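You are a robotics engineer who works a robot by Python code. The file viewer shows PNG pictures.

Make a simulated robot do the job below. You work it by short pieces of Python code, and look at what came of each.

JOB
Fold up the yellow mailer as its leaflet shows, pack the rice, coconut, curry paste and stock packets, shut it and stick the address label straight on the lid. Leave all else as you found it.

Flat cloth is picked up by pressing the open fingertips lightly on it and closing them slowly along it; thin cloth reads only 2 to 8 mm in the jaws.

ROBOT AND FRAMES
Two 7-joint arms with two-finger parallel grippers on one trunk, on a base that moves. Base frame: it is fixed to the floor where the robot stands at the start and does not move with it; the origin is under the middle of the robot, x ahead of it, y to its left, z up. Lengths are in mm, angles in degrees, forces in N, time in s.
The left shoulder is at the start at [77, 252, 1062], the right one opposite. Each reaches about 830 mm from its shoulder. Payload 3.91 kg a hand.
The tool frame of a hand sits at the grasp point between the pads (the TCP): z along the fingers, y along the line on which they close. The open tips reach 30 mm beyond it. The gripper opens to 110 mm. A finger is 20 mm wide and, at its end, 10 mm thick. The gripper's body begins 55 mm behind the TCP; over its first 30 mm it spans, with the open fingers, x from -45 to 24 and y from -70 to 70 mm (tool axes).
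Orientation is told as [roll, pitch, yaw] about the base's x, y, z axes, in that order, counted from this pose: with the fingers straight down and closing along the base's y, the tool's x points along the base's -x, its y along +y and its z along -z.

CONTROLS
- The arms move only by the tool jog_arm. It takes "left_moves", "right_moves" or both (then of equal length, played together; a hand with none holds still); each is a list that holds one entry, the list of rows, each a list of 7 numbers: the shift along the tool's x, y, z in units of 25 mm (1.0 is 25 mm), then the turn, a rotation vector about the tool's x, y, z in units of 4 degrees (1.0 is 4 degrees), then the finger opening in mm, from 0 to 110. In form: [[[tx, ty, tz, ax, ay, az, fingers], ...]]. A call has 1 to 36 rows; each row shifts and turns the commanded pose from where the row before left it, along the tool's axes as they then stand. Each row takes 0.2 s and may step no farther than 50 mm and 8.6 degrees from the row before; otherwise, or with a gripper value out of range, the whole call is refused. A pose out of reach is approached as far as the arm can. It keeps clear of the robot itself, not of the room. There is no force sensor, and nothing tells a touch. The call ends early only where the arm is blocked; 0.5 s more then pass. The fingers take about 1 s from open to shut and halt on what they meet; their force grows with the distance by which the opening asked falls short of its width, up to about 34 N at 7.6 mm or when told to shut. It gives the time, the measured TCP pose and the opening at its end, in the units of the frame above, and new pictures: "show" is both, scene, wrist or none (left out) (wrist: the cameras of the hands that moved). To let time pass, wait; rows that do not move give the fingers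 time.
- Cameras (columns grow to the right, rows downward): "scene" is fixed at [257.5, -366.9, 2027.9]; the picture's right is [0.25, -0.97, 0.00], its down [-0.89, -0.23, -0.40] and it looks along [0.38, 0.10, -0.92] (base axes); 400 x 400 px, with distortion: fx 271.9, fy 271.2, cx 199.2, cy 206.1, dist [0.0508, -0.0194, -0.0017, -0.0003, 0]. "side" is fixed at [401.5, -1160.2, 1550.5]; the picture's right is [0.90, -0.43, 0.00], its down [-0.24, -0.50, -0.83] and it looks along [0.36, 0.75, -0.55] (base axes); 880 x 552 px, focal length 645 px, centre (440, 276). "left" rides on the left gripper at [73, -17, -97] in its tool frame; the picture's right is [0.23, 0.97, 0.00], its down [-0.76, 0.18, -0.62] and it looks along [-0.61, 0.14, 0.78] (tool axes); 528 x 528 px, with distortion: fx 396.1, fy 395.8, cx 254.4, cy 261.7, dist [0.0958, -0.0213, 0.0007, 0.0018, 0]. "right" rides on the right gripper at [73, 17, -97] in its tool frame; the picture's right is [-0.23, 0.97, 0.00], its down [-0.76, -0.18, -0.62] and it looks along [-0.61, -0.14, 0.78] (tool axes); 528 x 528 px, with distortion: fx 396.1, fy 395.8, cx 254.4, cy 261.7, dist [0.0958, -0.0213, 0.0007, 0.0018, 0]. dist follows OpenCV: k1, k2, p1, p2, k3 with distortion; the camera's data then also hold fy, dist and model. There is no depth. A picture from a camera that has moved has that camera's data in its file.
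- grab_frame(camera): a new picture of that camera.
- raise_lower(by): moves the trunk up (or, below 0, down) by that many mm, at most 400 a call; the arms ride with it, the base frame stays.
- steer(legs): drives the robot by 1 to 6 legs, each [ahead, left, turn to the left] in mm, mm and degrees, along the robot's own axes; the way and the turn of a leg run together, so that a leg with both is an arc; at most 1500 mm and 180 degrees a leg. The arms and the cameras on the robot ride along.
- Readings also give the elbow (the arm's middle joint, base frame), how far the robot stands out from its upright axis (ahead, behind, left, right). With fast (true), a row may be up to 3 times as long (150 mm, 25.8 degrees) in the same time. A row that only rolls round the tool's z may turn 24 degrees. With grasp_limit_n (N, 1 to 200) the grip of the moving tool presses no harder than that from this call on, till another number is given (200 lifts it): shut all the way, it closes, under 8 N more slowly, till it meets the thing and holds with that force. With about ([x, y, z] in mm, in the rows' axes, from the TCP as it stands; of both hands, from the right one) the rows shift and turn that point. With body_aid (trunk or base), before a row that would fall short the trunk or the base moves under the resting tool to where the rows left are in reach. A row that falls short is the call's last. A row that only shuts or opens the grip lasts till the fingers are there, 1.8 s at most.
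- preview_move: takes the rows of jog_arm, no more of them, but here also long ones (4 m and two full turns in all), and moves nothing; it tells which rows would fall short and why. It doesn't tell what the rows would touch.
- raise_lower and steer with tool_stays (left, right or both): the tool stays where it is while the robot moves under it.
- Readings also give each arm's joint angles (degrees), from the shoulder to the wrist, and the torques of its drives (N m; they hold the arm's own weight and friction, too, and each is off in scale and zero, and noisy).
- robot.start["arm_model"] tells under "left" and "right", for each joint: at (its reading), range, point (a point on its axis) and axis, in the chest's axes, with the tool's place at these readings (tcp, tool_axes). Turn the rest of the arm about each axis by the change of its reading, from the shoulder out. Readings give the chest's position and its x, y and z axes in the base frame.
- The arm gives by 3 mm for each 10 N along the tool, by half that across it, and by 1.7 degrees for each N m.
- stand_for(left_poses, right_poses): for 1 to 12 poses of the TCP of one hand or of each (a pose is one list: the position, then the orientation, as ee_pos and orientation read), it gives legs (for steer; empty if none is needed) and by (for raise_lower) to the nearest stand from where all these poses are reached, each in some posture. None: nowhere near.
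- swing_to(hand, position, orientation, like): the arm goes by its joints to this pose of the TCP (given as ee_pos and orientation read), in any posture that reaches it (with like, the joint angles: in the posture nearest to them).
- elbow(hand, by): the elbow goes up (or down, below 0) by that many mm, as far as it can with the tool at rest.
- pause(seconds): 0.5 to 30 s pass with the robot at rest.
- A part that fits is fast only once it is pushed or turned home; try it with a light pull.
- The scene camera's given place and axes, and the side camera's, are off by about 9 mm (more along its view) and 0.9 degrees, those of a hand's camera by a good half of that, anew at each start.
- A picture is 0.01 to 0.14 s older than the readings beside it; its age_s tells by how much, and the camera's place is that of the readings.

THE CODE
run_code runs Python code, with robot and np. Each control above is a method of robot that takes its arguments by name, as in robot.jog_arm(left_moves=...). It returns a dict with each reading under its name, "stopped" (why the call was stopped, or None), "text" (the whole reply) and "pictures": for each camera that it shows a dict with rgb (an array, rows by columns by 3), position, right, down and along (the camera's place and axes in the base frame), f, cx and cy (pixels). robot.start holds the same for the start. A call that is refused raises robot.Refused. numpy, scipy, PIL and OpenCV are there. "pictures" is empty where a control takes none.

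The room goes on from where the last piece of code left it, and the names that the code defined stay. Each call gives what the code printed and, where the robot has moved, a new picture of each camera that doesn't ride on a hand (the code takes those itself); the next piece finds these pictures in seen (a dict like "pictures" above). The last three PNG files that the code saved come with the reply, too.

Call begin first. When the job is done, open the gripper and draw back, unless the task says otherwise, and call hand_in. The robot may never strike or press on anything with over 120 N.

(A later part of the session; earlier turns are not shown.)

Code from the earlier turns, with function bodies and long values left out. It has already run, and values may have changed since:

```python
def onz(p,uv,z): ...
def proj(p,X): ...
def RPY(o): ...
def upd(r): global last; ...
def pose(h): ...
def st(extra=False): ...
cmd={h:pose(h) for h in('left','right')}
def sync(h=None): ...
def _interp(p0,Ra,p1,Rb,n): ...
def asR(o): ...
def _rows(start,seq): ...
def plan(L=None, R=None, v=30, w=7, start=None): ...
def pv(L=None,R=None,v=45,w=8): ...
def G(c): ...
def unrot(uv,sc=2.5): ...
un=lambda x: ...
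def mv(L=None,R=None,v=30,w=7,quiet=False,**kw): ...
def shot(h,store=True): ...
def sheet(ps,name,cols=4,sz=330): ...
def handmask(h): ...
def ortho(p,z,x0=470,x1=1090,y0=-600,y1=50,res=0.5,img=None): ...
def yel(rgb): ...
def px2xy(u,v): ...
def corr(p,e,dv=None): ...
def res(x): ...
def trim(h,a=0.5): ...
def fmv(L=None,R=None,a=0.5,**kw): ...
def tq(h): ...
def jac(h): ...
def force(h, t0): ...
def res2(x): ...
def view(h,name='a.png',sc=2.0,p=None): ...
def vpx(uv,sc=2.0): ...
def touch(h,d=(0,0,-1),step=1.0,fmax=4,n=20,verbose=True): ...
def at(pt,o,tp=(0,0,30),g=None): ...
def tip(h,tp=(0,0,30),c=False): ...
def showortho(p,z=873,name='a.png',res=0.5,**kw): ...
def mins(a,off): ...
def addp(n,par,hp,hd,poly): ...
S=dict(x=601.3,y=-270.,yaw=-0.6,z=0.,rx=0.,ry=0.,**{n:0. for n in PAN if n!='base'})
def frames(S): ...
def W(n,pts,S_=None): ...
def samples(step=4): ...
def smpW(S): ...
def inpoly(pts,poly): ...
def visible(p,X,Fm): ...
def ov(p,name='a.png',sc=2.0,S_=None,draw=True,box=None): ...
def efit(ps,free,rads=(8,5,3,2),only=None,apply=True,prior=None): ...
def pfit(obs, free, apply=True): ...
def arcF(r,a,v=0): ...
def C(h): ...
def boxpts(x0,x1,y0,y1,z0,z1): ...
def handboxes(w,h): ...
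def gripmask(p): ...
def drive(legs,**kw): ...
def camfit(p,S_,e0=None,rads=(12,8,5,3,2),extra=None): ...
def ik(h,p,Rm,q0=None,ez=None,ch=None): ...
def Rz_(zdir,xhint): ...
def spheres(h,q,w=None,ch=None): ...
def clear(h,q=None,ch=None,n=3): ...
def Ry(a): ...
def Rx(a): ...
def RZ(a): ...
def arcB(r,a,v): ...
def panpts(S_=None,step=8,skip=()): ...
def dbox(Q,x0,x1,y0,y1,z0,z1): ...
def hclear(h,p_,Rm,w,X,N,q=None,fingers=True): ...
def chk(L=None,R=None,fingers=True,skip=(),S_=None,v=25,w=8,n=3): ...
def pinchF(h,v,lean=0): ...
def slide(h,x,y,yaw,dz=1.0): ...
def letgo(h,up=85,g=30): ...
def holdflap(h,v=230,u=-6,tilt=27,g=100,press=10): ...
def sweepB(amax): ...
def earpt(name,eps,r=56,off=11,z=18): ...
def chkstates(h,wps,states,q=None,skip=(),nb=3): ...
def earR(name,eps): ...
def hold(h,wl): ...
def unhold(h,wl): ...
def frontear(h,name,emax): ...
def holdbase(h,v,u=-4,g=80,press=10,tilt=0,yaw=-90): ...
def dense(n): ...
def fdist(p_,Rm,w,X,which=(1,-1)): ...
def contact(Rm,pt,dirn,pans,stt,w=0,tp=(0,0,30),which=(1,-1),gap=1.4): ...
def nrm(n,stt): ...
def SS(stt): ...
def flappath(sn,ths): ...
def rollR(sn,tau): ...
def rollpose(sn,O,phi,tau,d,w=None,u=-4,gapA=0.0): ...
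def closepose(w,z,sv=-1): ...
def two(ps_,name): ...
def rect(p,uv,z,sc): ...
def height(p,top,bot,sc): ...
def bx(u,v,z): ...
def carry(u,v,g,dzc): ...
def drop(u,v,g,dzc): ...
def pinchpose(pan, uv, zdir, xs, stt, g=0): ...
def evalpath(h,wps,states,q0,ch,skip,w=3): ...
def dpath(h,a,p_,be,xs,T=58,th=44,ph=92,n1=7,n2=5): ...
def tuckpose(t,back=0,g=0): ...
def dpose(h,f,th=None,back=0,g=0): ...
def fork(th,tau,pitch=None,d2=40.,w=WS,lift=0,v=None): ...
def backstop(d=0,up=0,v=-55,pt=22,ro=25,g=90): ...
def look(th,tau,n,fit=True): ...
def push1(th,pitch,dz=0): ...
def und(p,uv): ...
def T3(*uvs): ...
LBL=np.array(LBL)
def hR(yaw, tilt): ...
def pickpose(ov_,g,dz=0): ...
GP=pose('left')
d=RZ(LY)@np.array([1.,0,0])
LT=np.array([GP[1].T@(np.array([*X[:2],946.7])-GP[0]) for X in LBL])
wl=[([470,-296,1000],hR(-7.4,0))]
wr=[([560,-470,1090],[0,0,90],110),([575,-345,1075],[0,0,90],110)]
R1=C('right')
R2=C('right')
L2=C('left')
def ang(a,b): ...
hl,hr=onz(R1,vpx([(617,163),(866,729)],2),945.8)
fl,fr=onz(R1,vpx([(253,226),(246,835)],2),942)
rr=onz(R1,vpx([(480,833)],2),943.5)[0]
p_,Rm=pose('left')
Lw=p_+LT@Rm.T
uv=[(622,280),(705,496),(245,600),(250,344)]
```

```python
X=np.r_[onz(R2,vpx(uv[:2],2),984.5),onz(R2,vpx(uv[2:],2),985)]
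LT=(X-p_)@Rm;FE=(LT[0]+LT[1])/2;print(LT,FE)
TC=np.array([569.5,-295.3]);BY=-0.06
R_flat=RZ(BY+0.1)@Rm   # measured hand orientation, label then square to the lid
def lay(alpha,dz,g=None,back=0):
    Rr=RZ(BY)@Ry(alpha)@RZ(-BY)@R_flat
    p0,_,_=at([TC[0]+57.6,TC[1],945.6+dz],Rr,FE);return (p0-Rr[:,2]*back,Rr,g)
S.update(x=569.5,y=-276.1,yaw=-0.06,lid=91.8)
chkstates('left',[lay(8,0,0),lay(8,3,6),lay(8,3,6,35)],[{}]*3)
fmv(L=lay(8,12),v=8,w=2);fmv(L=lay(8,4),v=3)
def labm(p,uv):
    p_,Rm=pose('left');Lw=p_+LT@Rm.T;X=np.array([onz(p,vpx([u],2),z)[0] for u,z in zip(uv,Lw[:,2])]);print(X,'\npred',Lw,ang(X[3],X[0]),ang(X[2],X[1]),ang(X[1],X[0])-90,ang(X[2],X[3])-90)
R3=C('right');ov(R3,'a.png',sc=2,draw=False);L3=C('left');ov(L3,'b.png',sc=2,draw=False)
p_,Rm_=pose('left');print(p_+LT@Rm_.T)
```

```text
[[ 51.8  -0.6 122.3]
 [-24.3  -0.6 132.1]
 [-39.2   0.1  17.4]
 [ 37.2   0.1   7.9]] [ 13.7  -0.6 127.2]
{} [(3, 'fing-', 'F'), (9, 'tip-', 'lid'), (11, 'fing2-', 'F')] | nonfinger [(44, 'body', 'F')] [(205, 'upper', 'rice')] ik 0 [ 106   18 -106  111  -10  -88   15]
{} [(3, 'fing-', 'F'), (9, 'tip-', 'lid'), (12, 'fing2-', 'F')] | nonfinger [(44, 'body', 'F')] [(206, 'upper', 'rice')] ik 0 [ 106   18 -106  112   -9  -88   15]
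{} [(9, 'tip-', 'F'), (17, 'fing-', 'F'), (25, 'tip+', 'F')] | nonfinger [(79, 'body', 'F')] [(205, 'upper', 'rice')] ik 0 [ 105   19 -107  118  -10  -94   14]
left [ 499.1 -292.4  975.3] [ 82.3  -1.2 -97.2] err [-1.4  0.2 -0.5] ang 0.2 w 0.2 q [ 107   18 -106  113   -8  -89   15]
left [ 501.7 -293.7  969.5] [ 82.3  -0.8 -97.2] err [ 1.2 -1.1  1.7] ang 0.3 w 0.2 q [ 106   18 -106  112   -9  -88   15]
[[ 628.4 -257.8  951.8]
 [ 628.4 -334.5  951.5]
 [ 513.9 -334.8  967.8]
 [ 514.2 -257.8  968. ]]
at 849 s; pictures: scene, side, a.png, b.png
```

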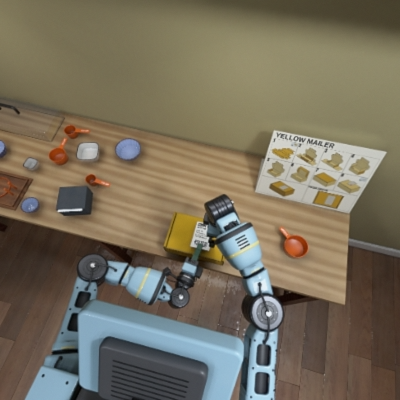

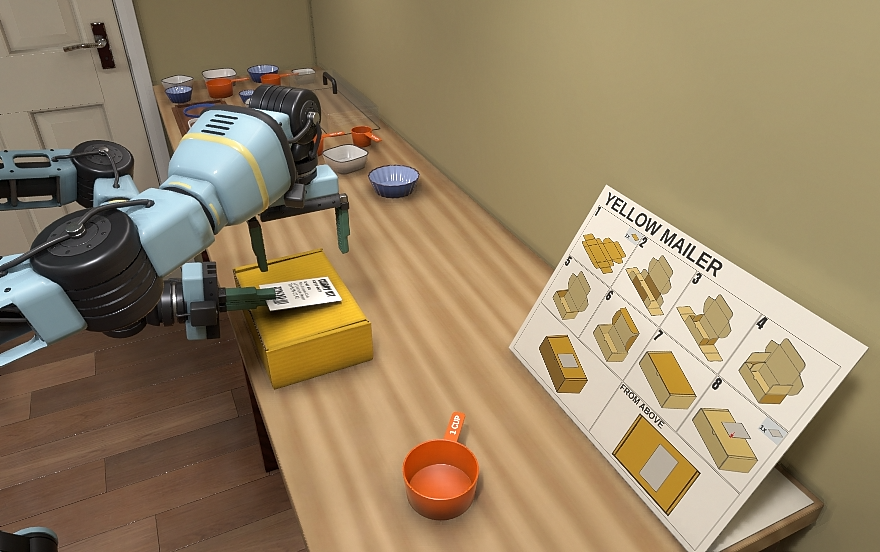

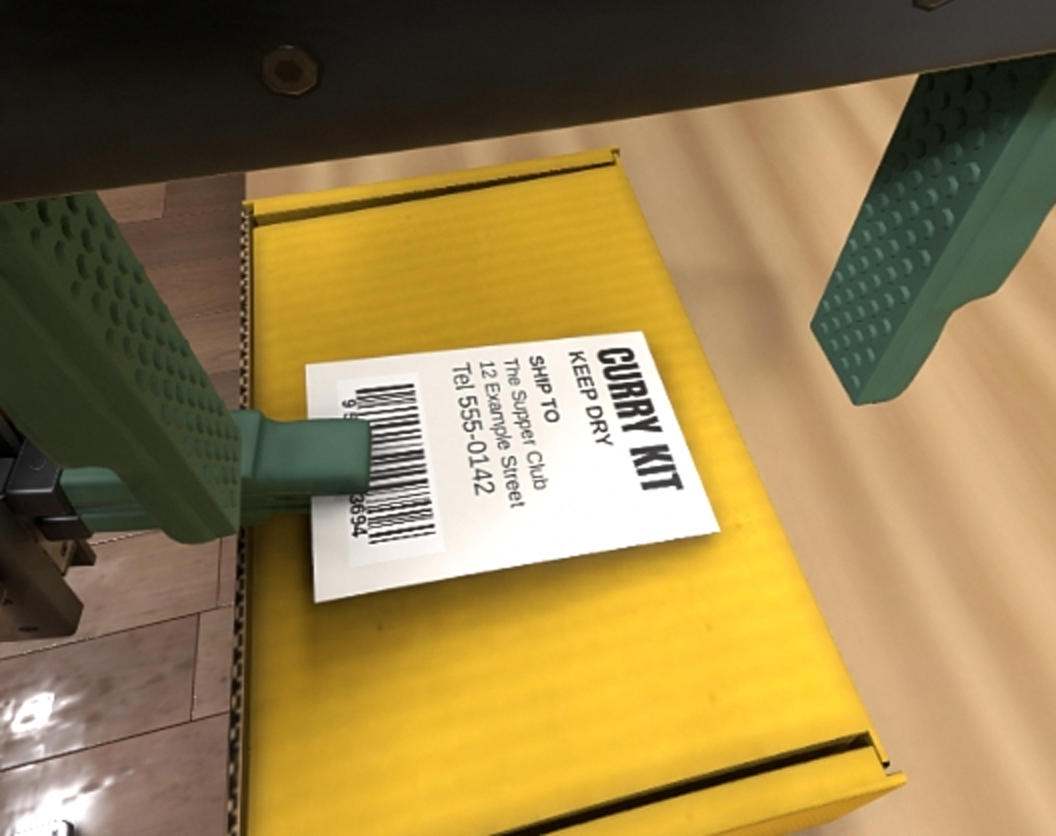

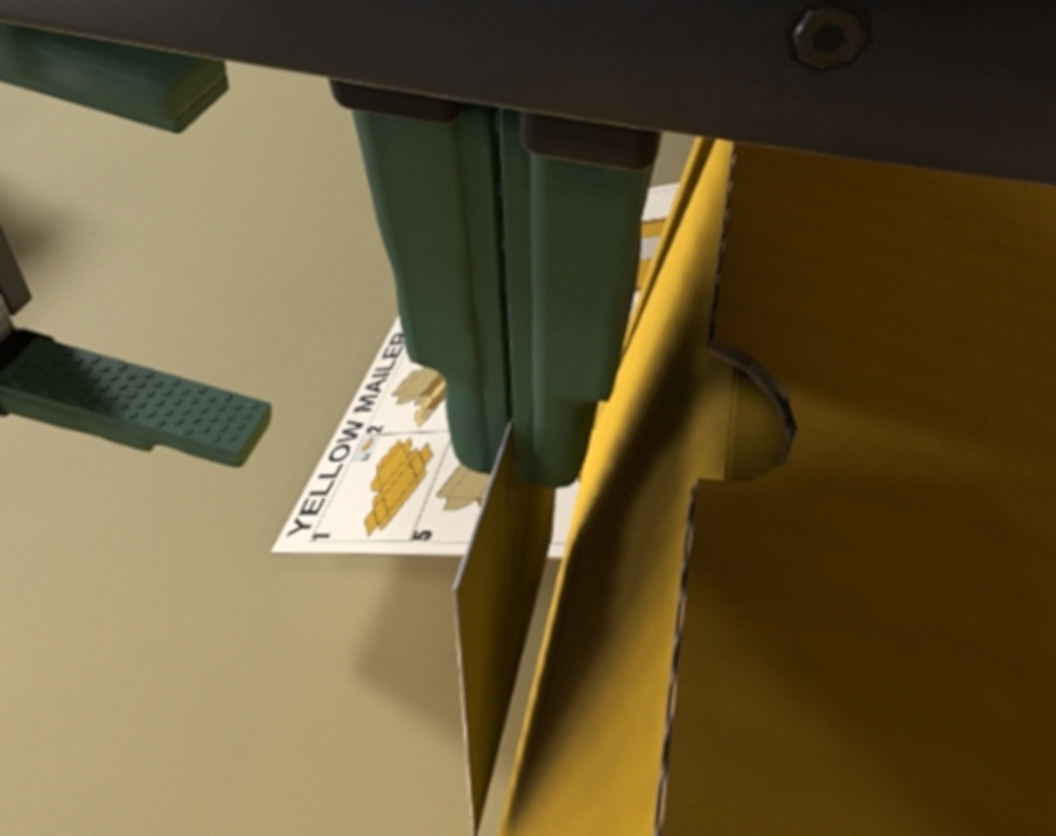

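```python
labm(R3,[(641,331),(719,532),(315,602),(305,364)])
RP=Ry(-14)@RPY([0,0,90]);print(RP)
e_=min(([0,s_*8.,30] for s_ in(1,-1)),key=lambda e:(RP@np.array(e))[2]);print(e_)
def prs(x,y,z,Rm=None): return at([x,y,z],RP if Rm is None else Rm,e_,0)
wr=[prs(619,-300,1030),prs(619,-295.3,966)]
chk(R=wr);r=pv(R=wr)
if 'every row' in r['text']:
    fmv(R=wr,v=15)
    R4=C('right');ov(R4,'a.png',sc=2,draw=False);L4=C('left');ov(L4,'b.png',sc=2,draw=False);print(pose('left')[0])
```

```text
[[ 627.3 -257.5  951.8]
 [ 627.4 -334.   951.5]
 [ 513.8 -333.8  967.8]
 [ 513.8 -257.4  968. ]] 
pred [[ 628.4 -257.8  951.8]
 [ 628.4 -334.5  951.5]
 [ 513.9 -334.8  967.8]
 [ 514.2 -257.8  968. ]] -0.08 -0.1 0.06999999999999318 0.030000000000001137
[[-0.  -1.   0.2]
 [-1.   0.   0. ]
 [-0.  -0.2 -1. ]]
[0, 8.0, 30]
right rows 6 mailer [(22, 'tip+', 'lid', 5), (24, 'tip-', 'lid', 5), (40, 'fing+', 'lid', 5)] room (163, 'body', 'table') ik 0 q [119  -6 -87  38  80 -84 -46]
every row is in reach
right [ 618.5 -292.9  996.8] [-14.2   0.3  90. ] err [-1.   2.4 -0.2] ang 0.4 w 0.0 q [119  -6 -87  37  80 -84 -46]
[ 501.7 -293.7  969.6]
at 852 s; pictures: scene, side, a.png, b.png
```

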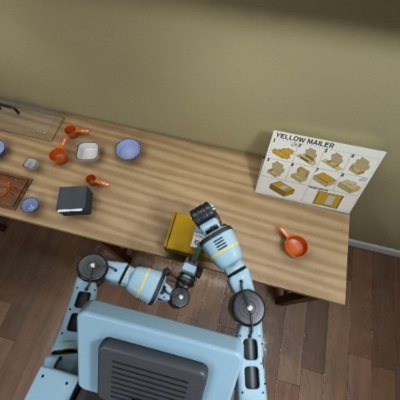

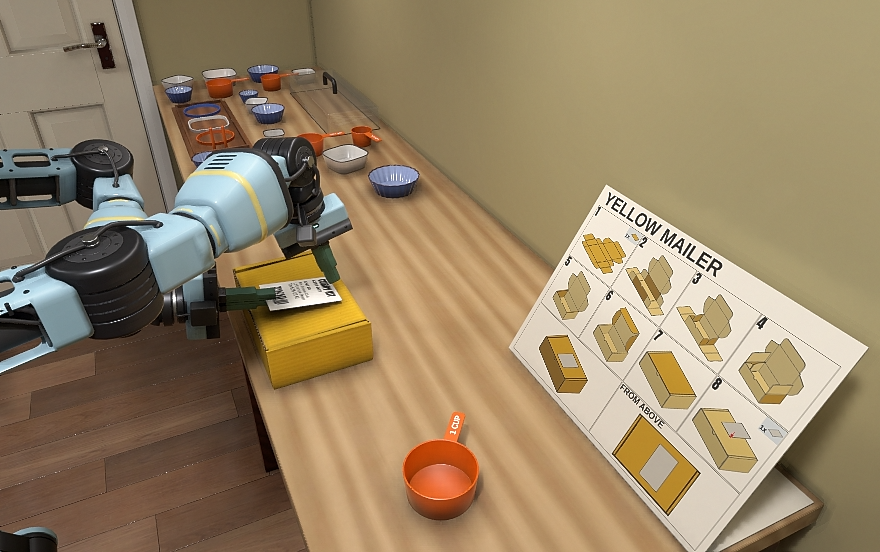

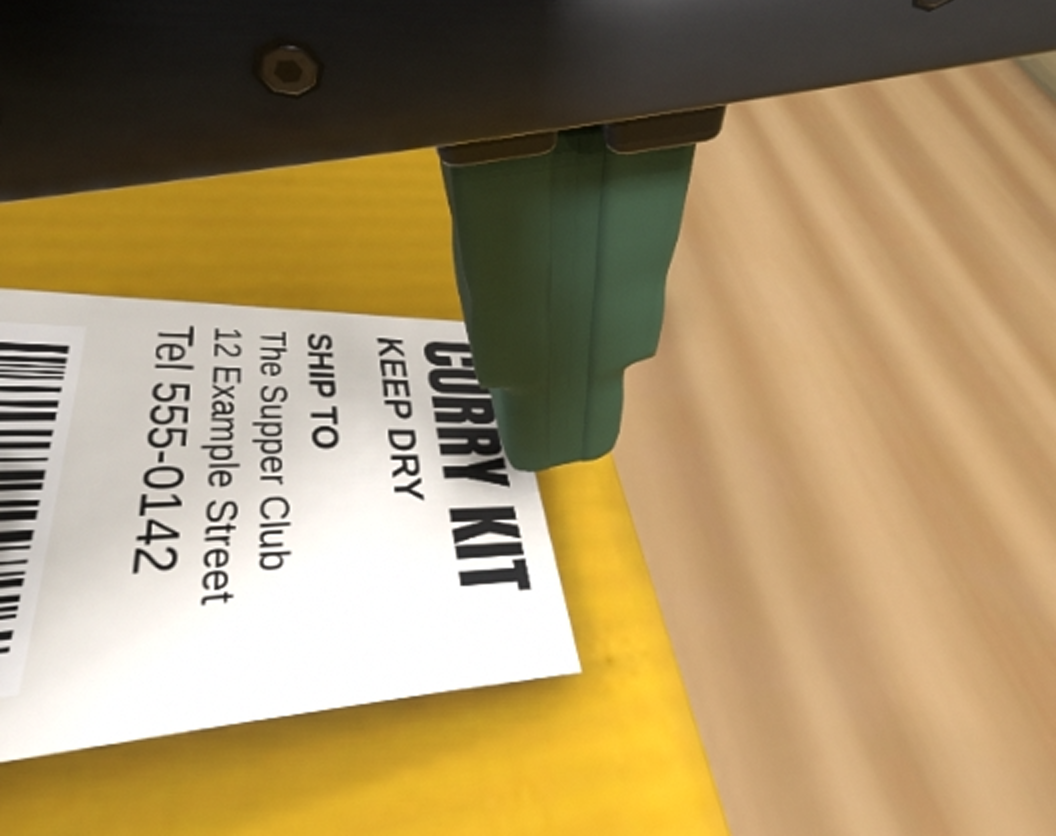

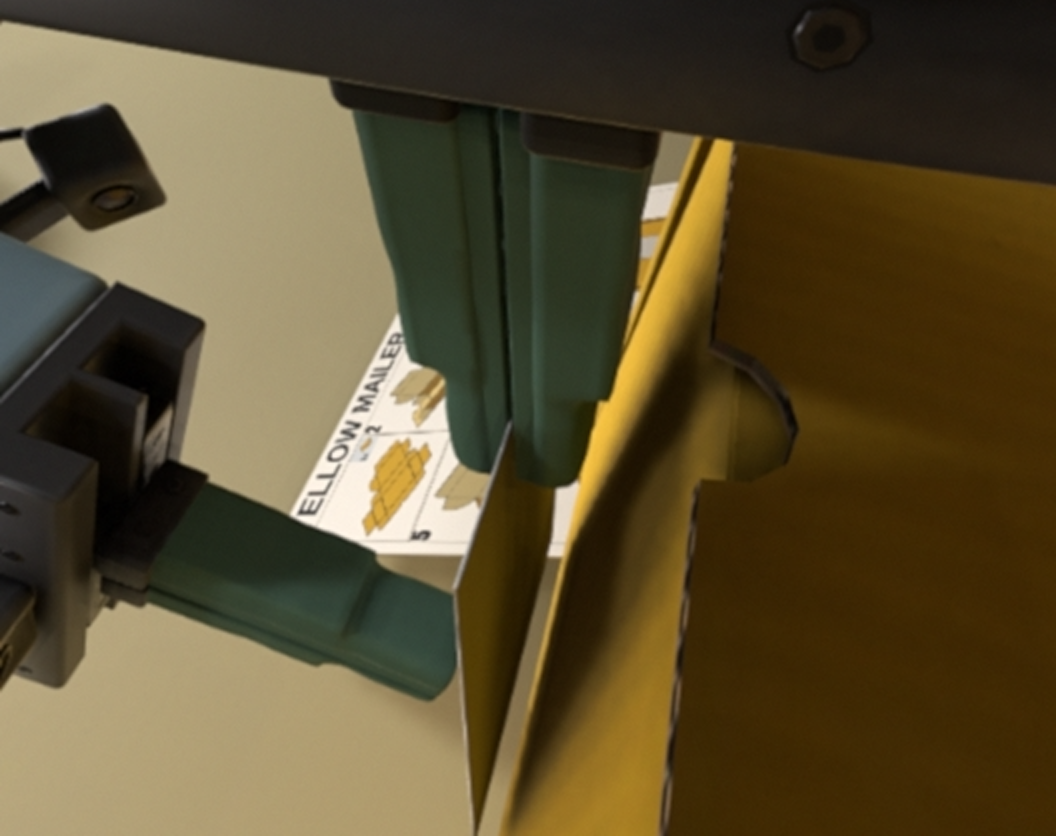

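```python
tgt=np.array([501.6,-293.4,965.6])
mv(L=(cmd['left'][0]+[0,0,-3.5],),v=1.5)
e=pose('left')[0]-tgt;print(e)
tgt[2]=963.4;e=pose('left')[0]-tgt
mv(L=(cmd['left'][0]-e*[.6,.6,1],),v=1)
p_,Rm_=pose('left');print(p_+LT@Rm_.T)
R4=C('right');ov(R4,'a.png',sc=2,draw=False);L4=C('left');ov(L4,'b.png',sc=2,draw=False)
```

```text
left [ 500.9 -293.5  965.5] [ 82.   -0.8 -97.3] err [-0.2 -0.3  0.4] ang 0.3 w 0.2 q [ 106   18 -107  111   -9  -88   15]
[-0.7 -0.1 -0.1]
left [ 500.  -292.2  964.2] [ 82.2  -0.8 -97.3] err [-1.5  0.9  1.2] ang 0.1 w 0.2 q [ 105   18 -107  111  -10  -88   15]
[[ 626.7 -256.5  946.3]
 [ 626.6 -333.2  946. ]
 [ 512.2 -333.3  962.4]
 [ 512.5 -256.3  962.7]]
at 854 s; pictures: scene, side, a.png, b.png
```

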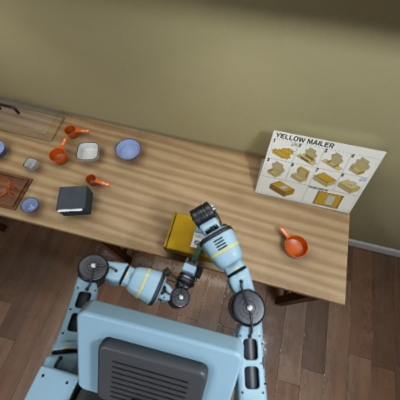

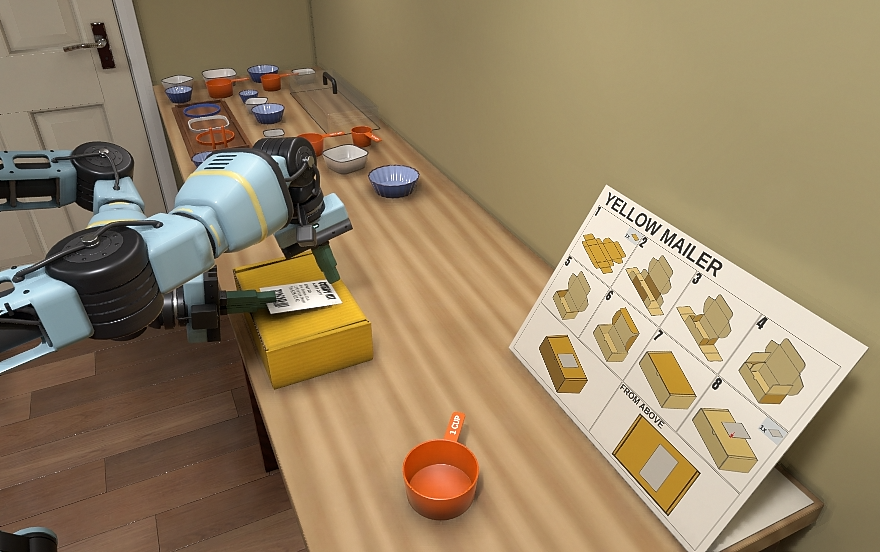

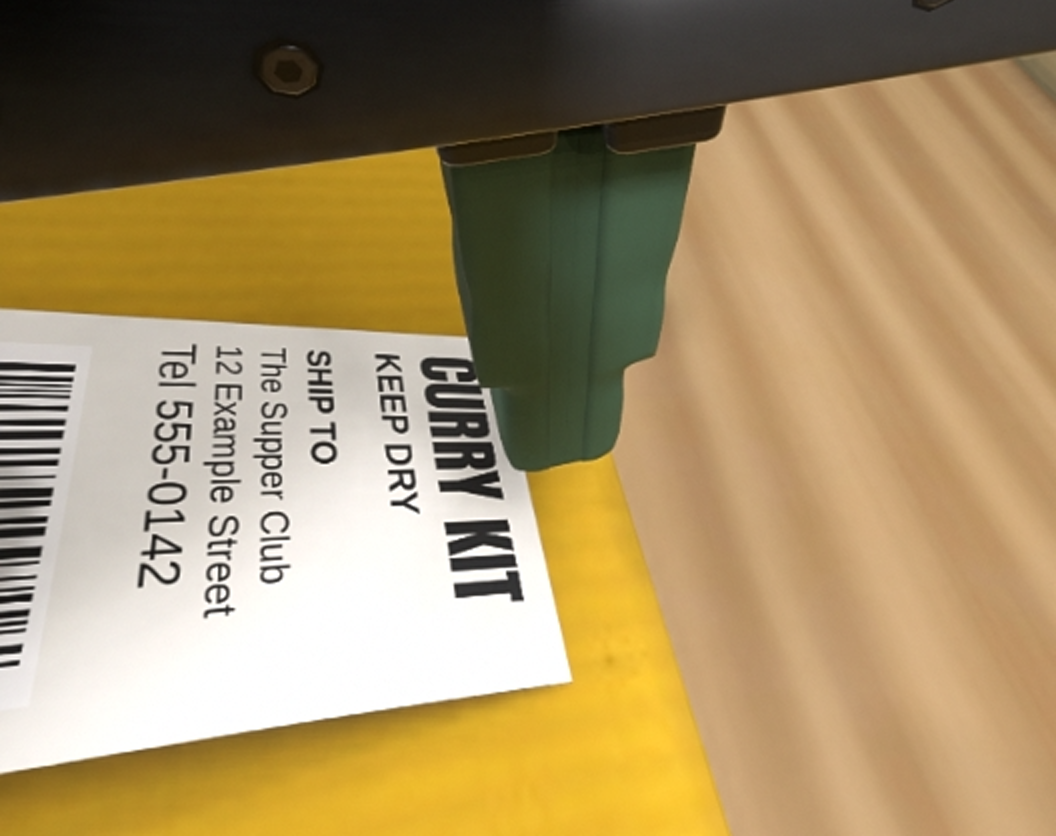

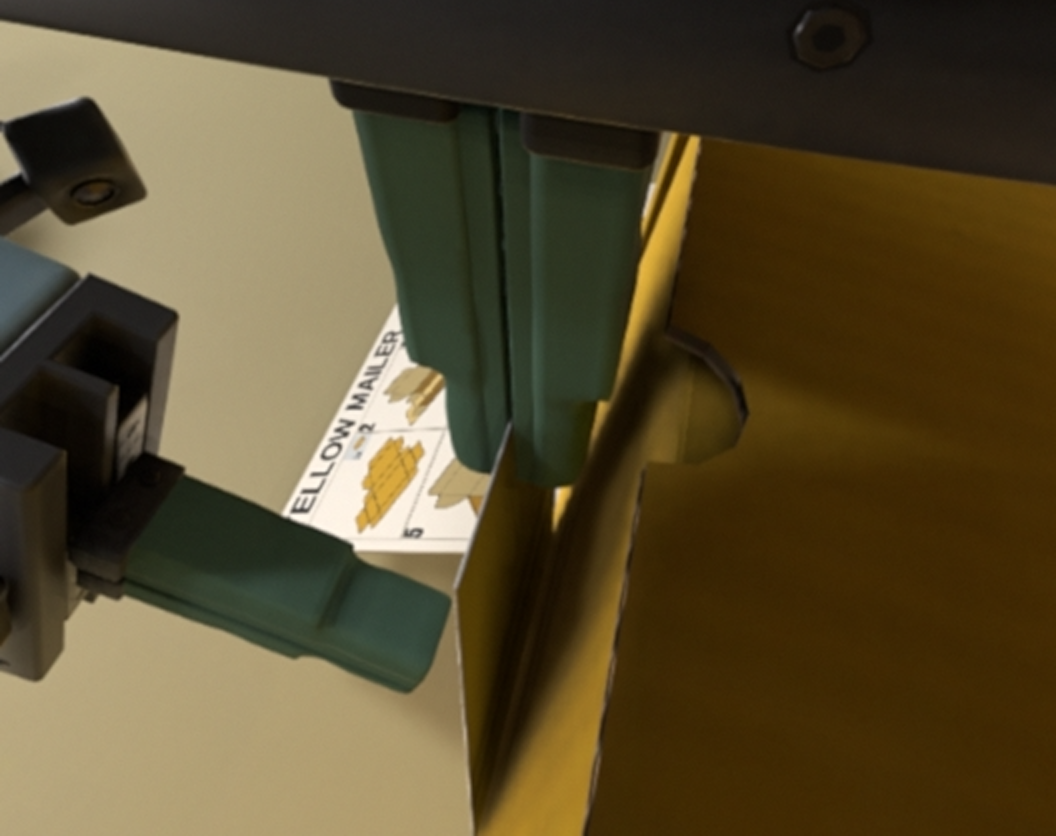

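```python
def presstill(x,y,z0,zmin,fmax,step=1.5,Rm=None):
    mv(R=prs(x,y,z0,Rm),v=4,quiet=True);t0=tq('right');z=z0
    while z>zmin:
        z-=step;mv(R=prs(x,y,z,Rm),v=2,quiet=True);p_,Rr=pose('right');f=force('right',t0);c=p_+Rr@np.array(e_)
        print(round(z,1),c,f)
        if f[2]>fmax or c[2]-z>fmax*0.55+1.5: break
presstill(617.5,-296,953,941,4.5)
R4=C('right');ov(R4,'a.png',sc=2,draw=False);L4=C('left');ov(L4,'b.png',sc=2,draw=False);print(pose('left')[0])
```

```text
951.5 [ 618.8 -298.1  951.3] [-0.3 -0.1  0.6]
950.0 [ 619.5 -296.6  951.1] [ 0.4  0.2 -0.2]
948.5 [ 617.8 -296.2  949.3] [ 0.3  0.2 -0.3]
947.0 [ 617.  -296.7  947.3] [-0.6  0.2  2.7]
945.5 [ 617.  -296.7  947.1] [ 0.3 -0.4  4.7]
[ 499.9 -292.3  964.1]
at 857 s; pictures: scene, side, a.png, b.png
```

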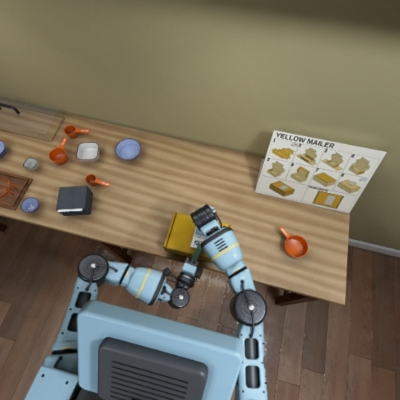

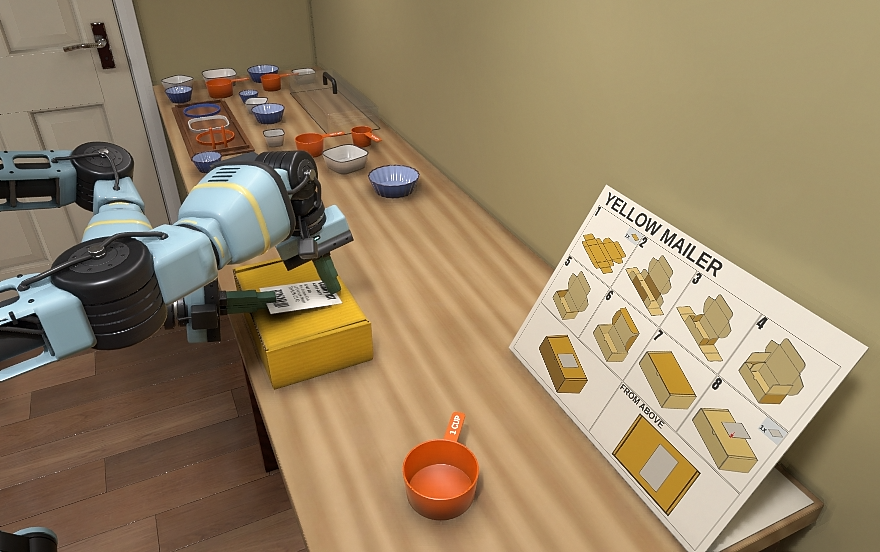

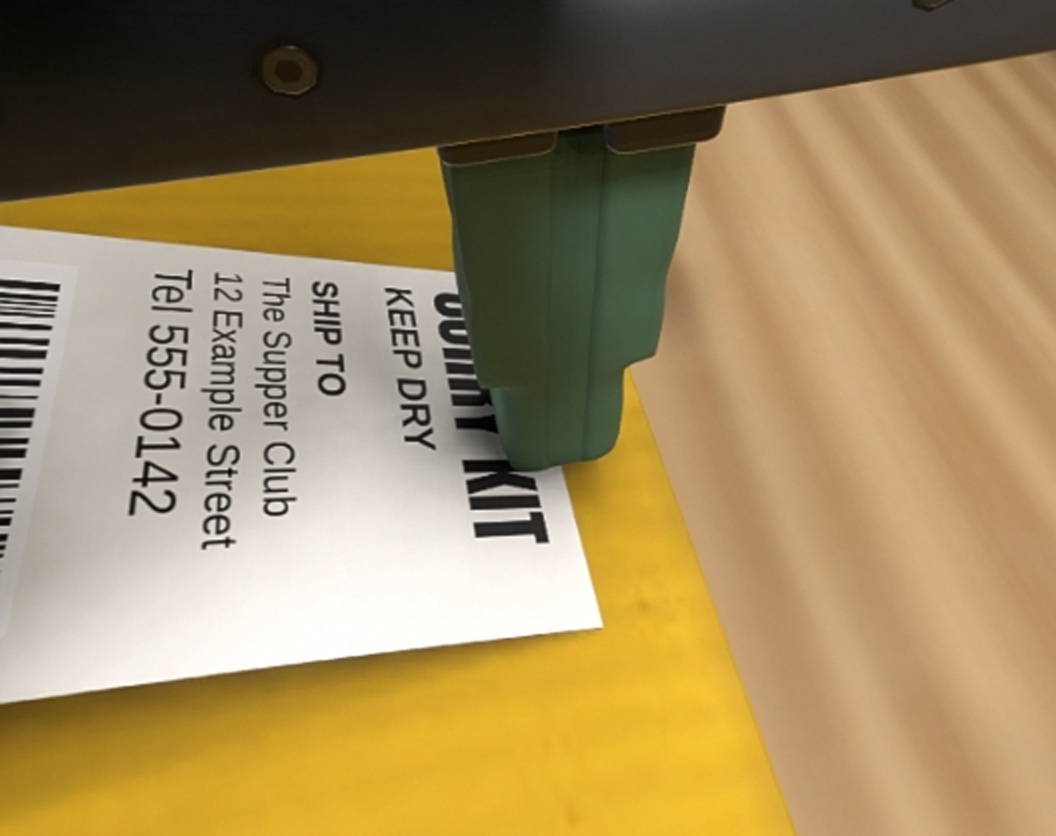

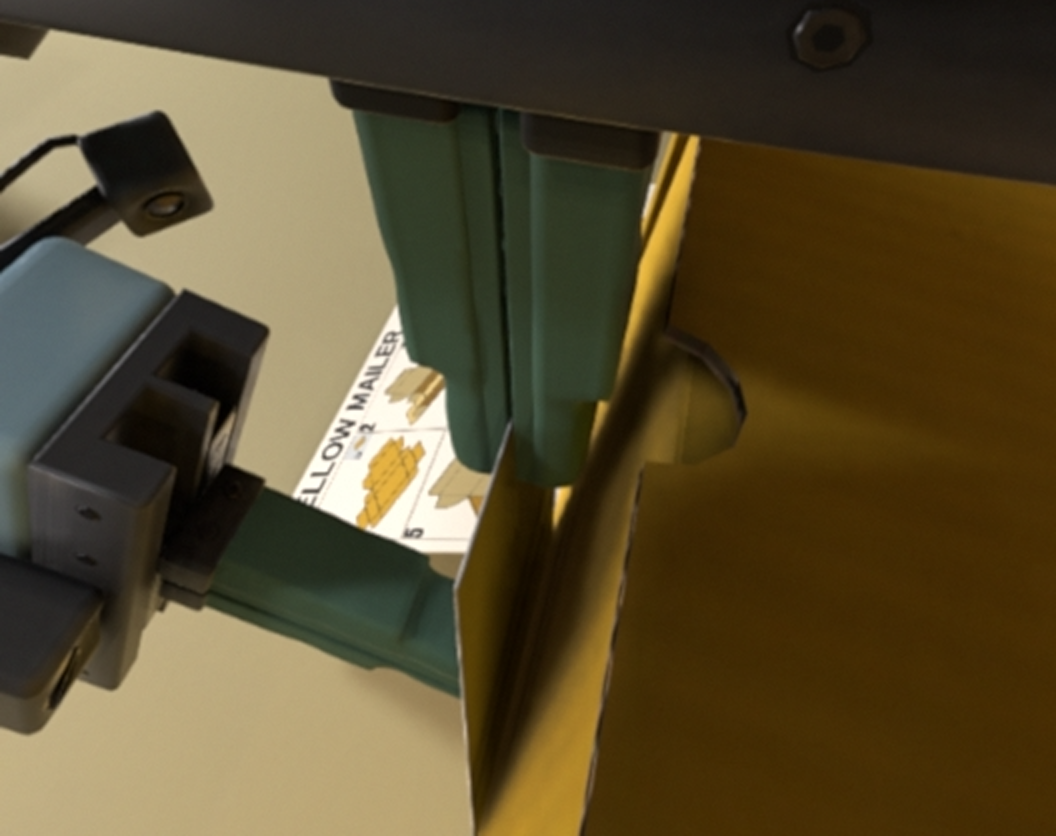

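```python
mv(R=prs(617.3,-296.3,944),v=1,quiet=True)
mv(L=(None,None,4));upd(robot.pause(seconds=0.5))
c_=cmd['left'][0].copy()
mv(L=(c_+[-10,0,0],),v=2)
R4=C('right');ov(R4,'a.png',sc=1.5,draw=False)
mv(L=(c_+[-30,0,0],),v=2);upd(robot.pause(seconds=0.6))
R5=C('right');ov(R5,'b.png',sc=1.5,draw=False);L5=C('left');ov(L5,'c.png',sc=1.5,draw=False)
```

```text
left [ 500.6 -294.1  963.3] [ 82.2  -0.9 -97.3] err [-0.9 -1.   0.3] ang 0.1 w 4.2 q [ 105   18 -107  111  -10  -88   15]
left [ 491.1 -293.2  963.5] [ 82.2  -0.9 -97.3] err [-0.4 -0.1  0.5] ang 0.1 w 4.2 q [ 105   18 -107  112  -10  -90   15]
left [ 471.1 -294.3  963.1] [ 82.2  -0.9 -97.3] err [-0.4 -1.2  0.1] ang 0.1 w 4.1 q [ 104   18 -107  116  -11  -93   14]
at 864 s; pictures: scene, side, a.png, b.png, c.png
```

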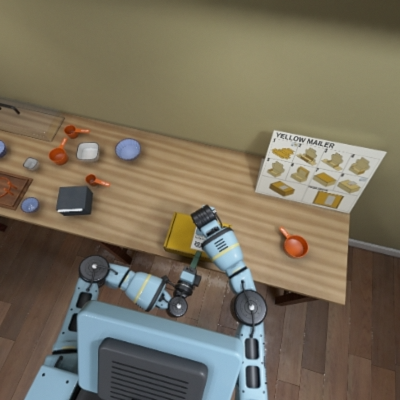

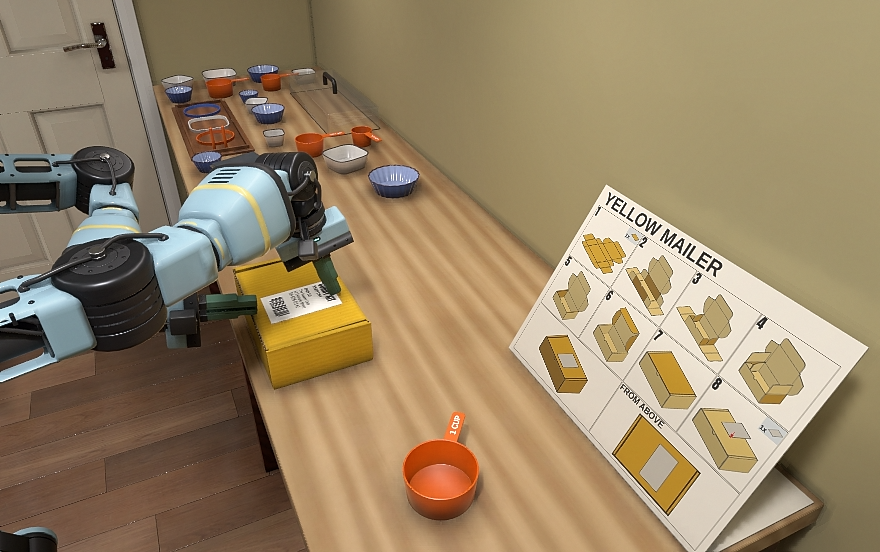

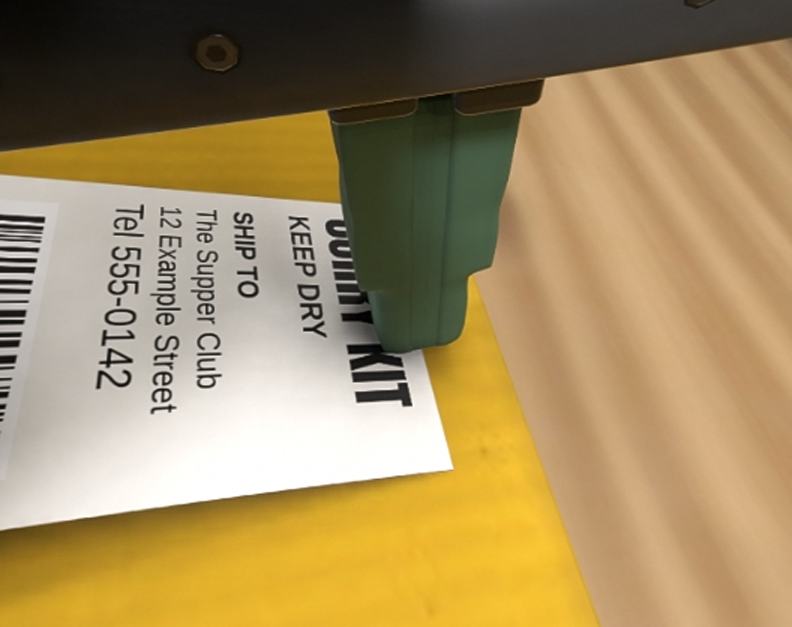

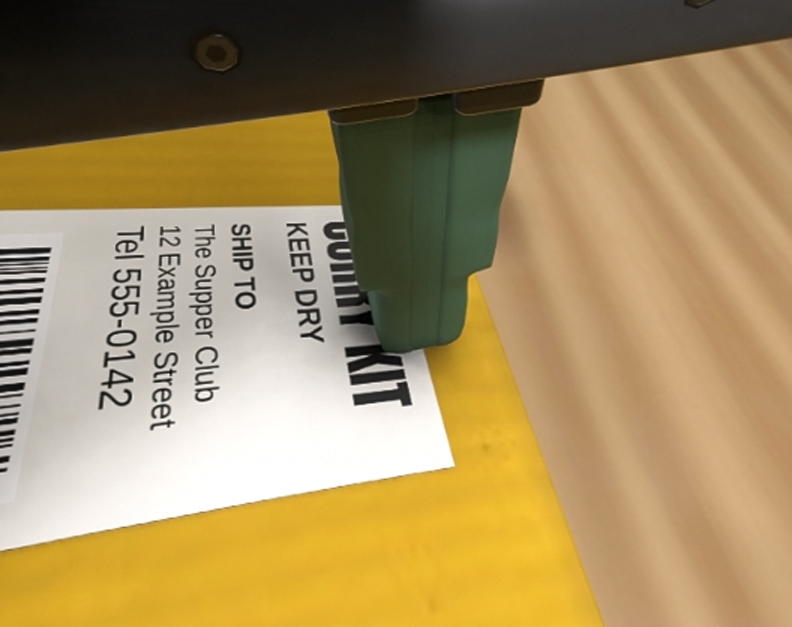

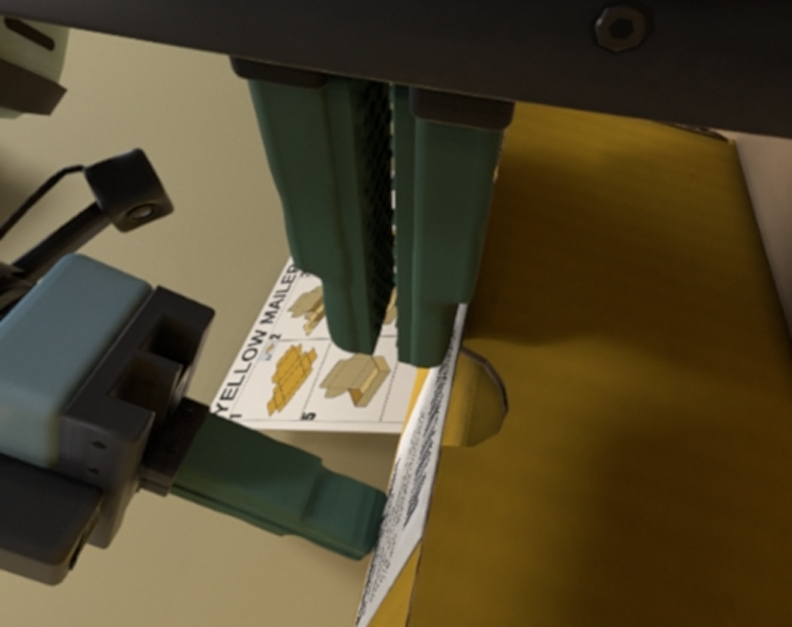

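```python
fmv(L=[(c_+[-45,0,25],),([430,-100,1030],hR(-7,20),60)],v=15)
mv(R=prs(617.3,-296.3,960),v=3,quiet=True)
fmv(R=[prs(610,-305,1010),([575,-345,1075],[0,0,90],110)],v=18)
R6=C('right');ov(R6,'a.png',sc=2,draw=False)
```

```text
left [ 431.8 -102.2 1029.5] [ 70.2  -0.1 -97.2] err [ 1.8 -2.2 -0.5] ang 0.3 w 60.6 q [ 118   58 -104  144   10  -77    4]
right [ 575.8 -346.1 1073.5] [-0.2 -0.1 90.2] err [ 0.8 -1.1 -1.5] ang 0.3 w 109.8 q [ 126    1  -82   43   90 -102  -48]
at 871 s; pictures: scene, side, a.png
```

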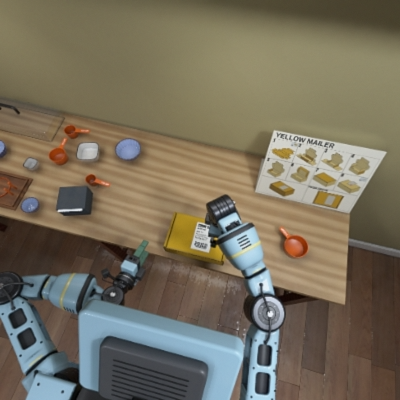

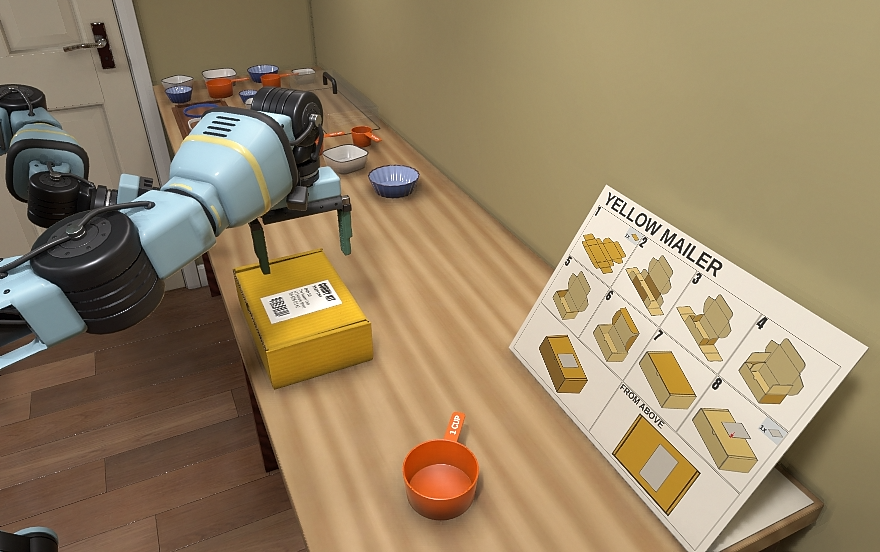

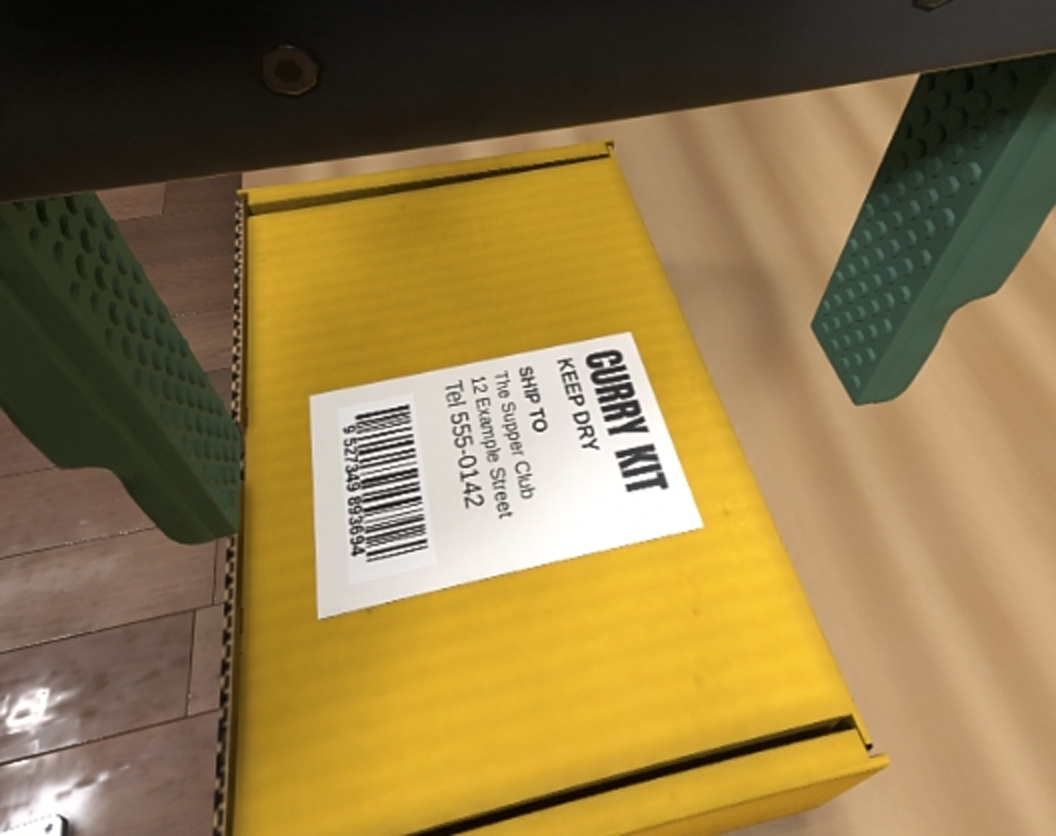

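```python
def onlid(p,uv,dz=0):
    out=[]
    for u in uv:
        z=944.
        for i in range(3):
            X=onz(p,vpx([u],2),z)[0];z=946.1-(649-X[0])*0.033+dz
        out.append(X)
    return np.array(out)
Lb=onlid(R6,[(630,332),(703,527),(319,619),(309,395)],0.4)
Ld=onlid(R6,[(611,155),(853,716),(233,835),(247,216),(412,833)])
print(Lb,'\n',Ld)
print('label',ang(Lb[3],Lb[0]),ang(Lb[2],Lb[1]),ang(Lb[1],Lb[0])-90,ang(Lb[2],Lb[3])-90,'centre',Lb.mean(0))
print('lid',ang(Ld[3],Ld[0]),ang(Ld[4],Ld[1]),ang(Ld[1],Ld[0])-90,ang(Ld[2],Ld[3])-90,'centre',(Ld[0][0]+Ld[1][0]+Ld[2][0]+Ld[3][0])/4,(Ld[0][1]+Ld[1][1])/2)
```

```text
[[ 627.  -258.2  945.8]
 [ 627.1 -334.4  945.8]
 [ 512.5 -334.3  942. ]
 [ 512.  -257.3  942. ]] 
 [[ 646.9 -162.2  946. ]
 [ 646.8 -390.4  946. ]
 [ 491.1 -379.6  940.9]
 [ 491.  -161.7  940.9]
 [ 532.8 -389.7  942.3]]
label -0.42 -0.07 0.04999999999999716 0.3400000000000034 centre [ 569.7 -296.   943.9]
lid -0.17 -0.32 -0.01999999999999602 0.030000000000001137 centre 568.9302139312224 -276.2701347949503
at 871 s; pictures: none, as the robot has not moved
```

```python
RP=Ry(-9)@RPY([0,0,90])
zs=lambda x:946.6-(649-x)*0.033
fmv(R=prs(568,-296,985),v=18,quiet=True)
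def tap(x,y,over=4.5):
    fmv(R=prs(x,y,zs(x)+9),v=15,quiet=True);mv(R=prs(x,y,zs(x)+2.5),v=3,quiet=True);t0=tq('right')
    mv(R=prs(x,y,zs(x)-over),v=2.5,quiet=True);upd(robot.pause(seconds=0.8));p_,Rr=pose('right');f=force('right',t0)
    print((p_+Rr@np.array(e_)),f)
    mv(R=prs(x,y,zs(x)+9),v=5,quiet=True);return f
for x,y in((568,-296),(521,-296)):
    tap(x,y)
R7=C('right');ov(R7,'a.png',sc=1.5,draw=False)
```

```text
[ 568.4 -296.7  943.1] [2.2 0.3 6.7]
[ 521.3 -297.2  941.6] [ 0.1 -1.3  8.1]
at 882 s; pictures: scene, side, a.png
```

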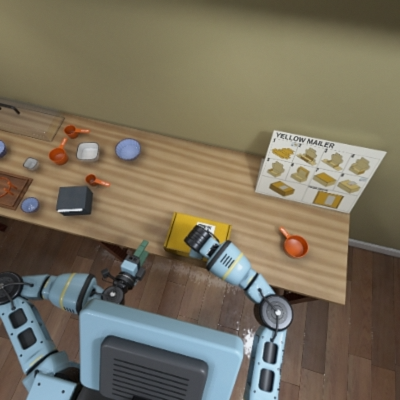

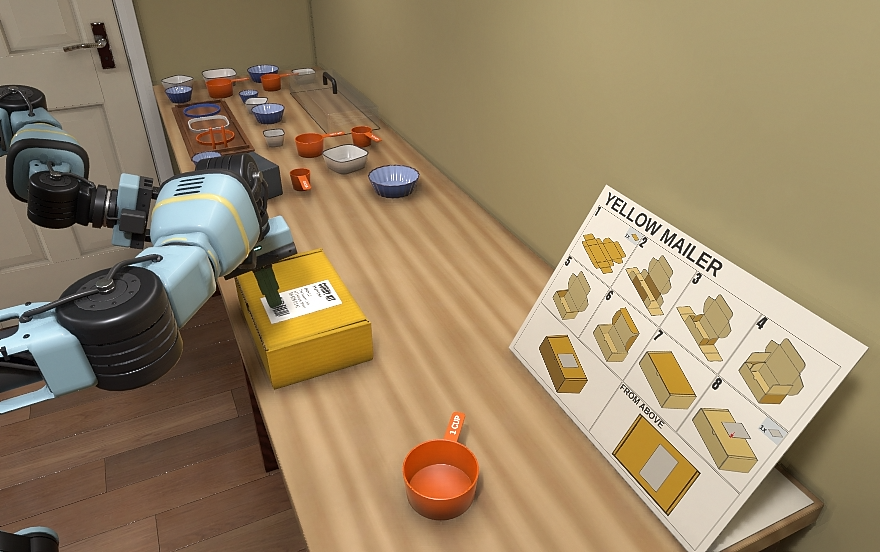

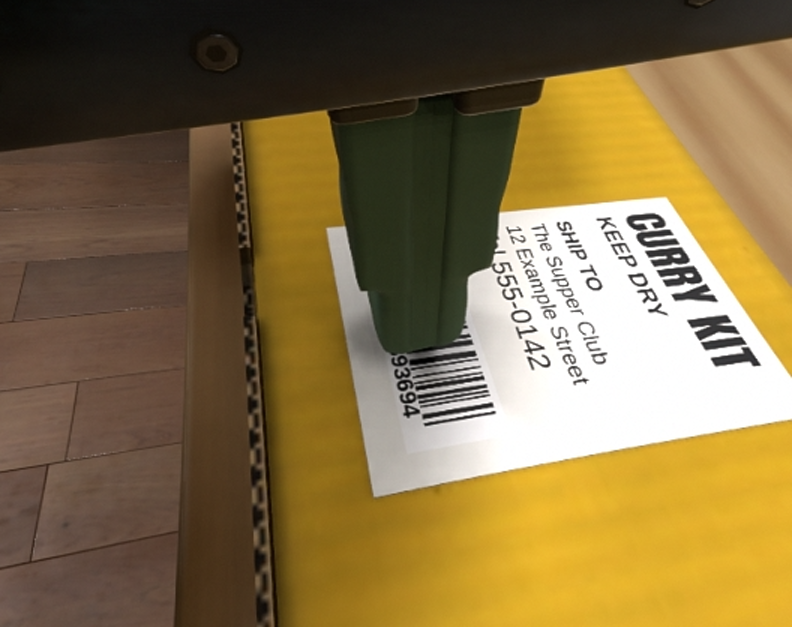

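```python
for x,y in((521,-272),(521,-320),(545,-296),(568,-320),(568,-272),(590,-296),(612,-272),(612,-296),(612,-320)):
    tap(x,y,5.5)
tap(568,-296,6)
fmv(R=[prs(572,-305,1010),([575,-345,1075],[0,0,90],110)],v=18)
R8=C('right');ov(R8,'a.png',sc=2,draw=False)
```

```text
[ 521.3 -274.   941.6] [ 0.8 -0.1  7.8]
[ 520.7 -319.6  942.6] [-1.5 -0.5  9.8]
[ 544.6 -296.   942.7] [-0.4 -0.3  8.9]
[ 566.8 -319.4  943.8] [-0.  -1.1  6.8]
[ 568.  -271.2  943.7] [1.  2.1 7.6]
[ 590.2 -296.6  944.2] [-0.8 -0.4  9.6]
STOPPED None ["right hand out of reach, approached as far as the arm can: row 3 (row 3: the arm would meet the robot's body; short by 6.0 mm and 0.0 degrees)"]
[ 608.  -276.8  947.1] [-0.4  0.6  0.2]
STOPPED None ["right hand out of reach, approached as far as the arm can: row 2 (row 2: the arm would meet the robot's body; short by 4.0 mm and 0.0 degrees)"]
[ 611.2 -295.9  944.3] [ 0.4 -0.7  9. ]
[ 611.9 -319.3  944.6] [-1.6  0.2  9.3]
[ 568.2 -295.4  942.7] [ 0.6 -0.8  8.1]
right [ 577.1 -344.4 1074.8] [ 0.2 -0.1 90. ] err [ 2.1  0.6 -0.2] ang 0.2 w 110.1 q [ 125    0  -82   41   90 -102  -49]
at 931 s; pictures: scene, side, a.png
```

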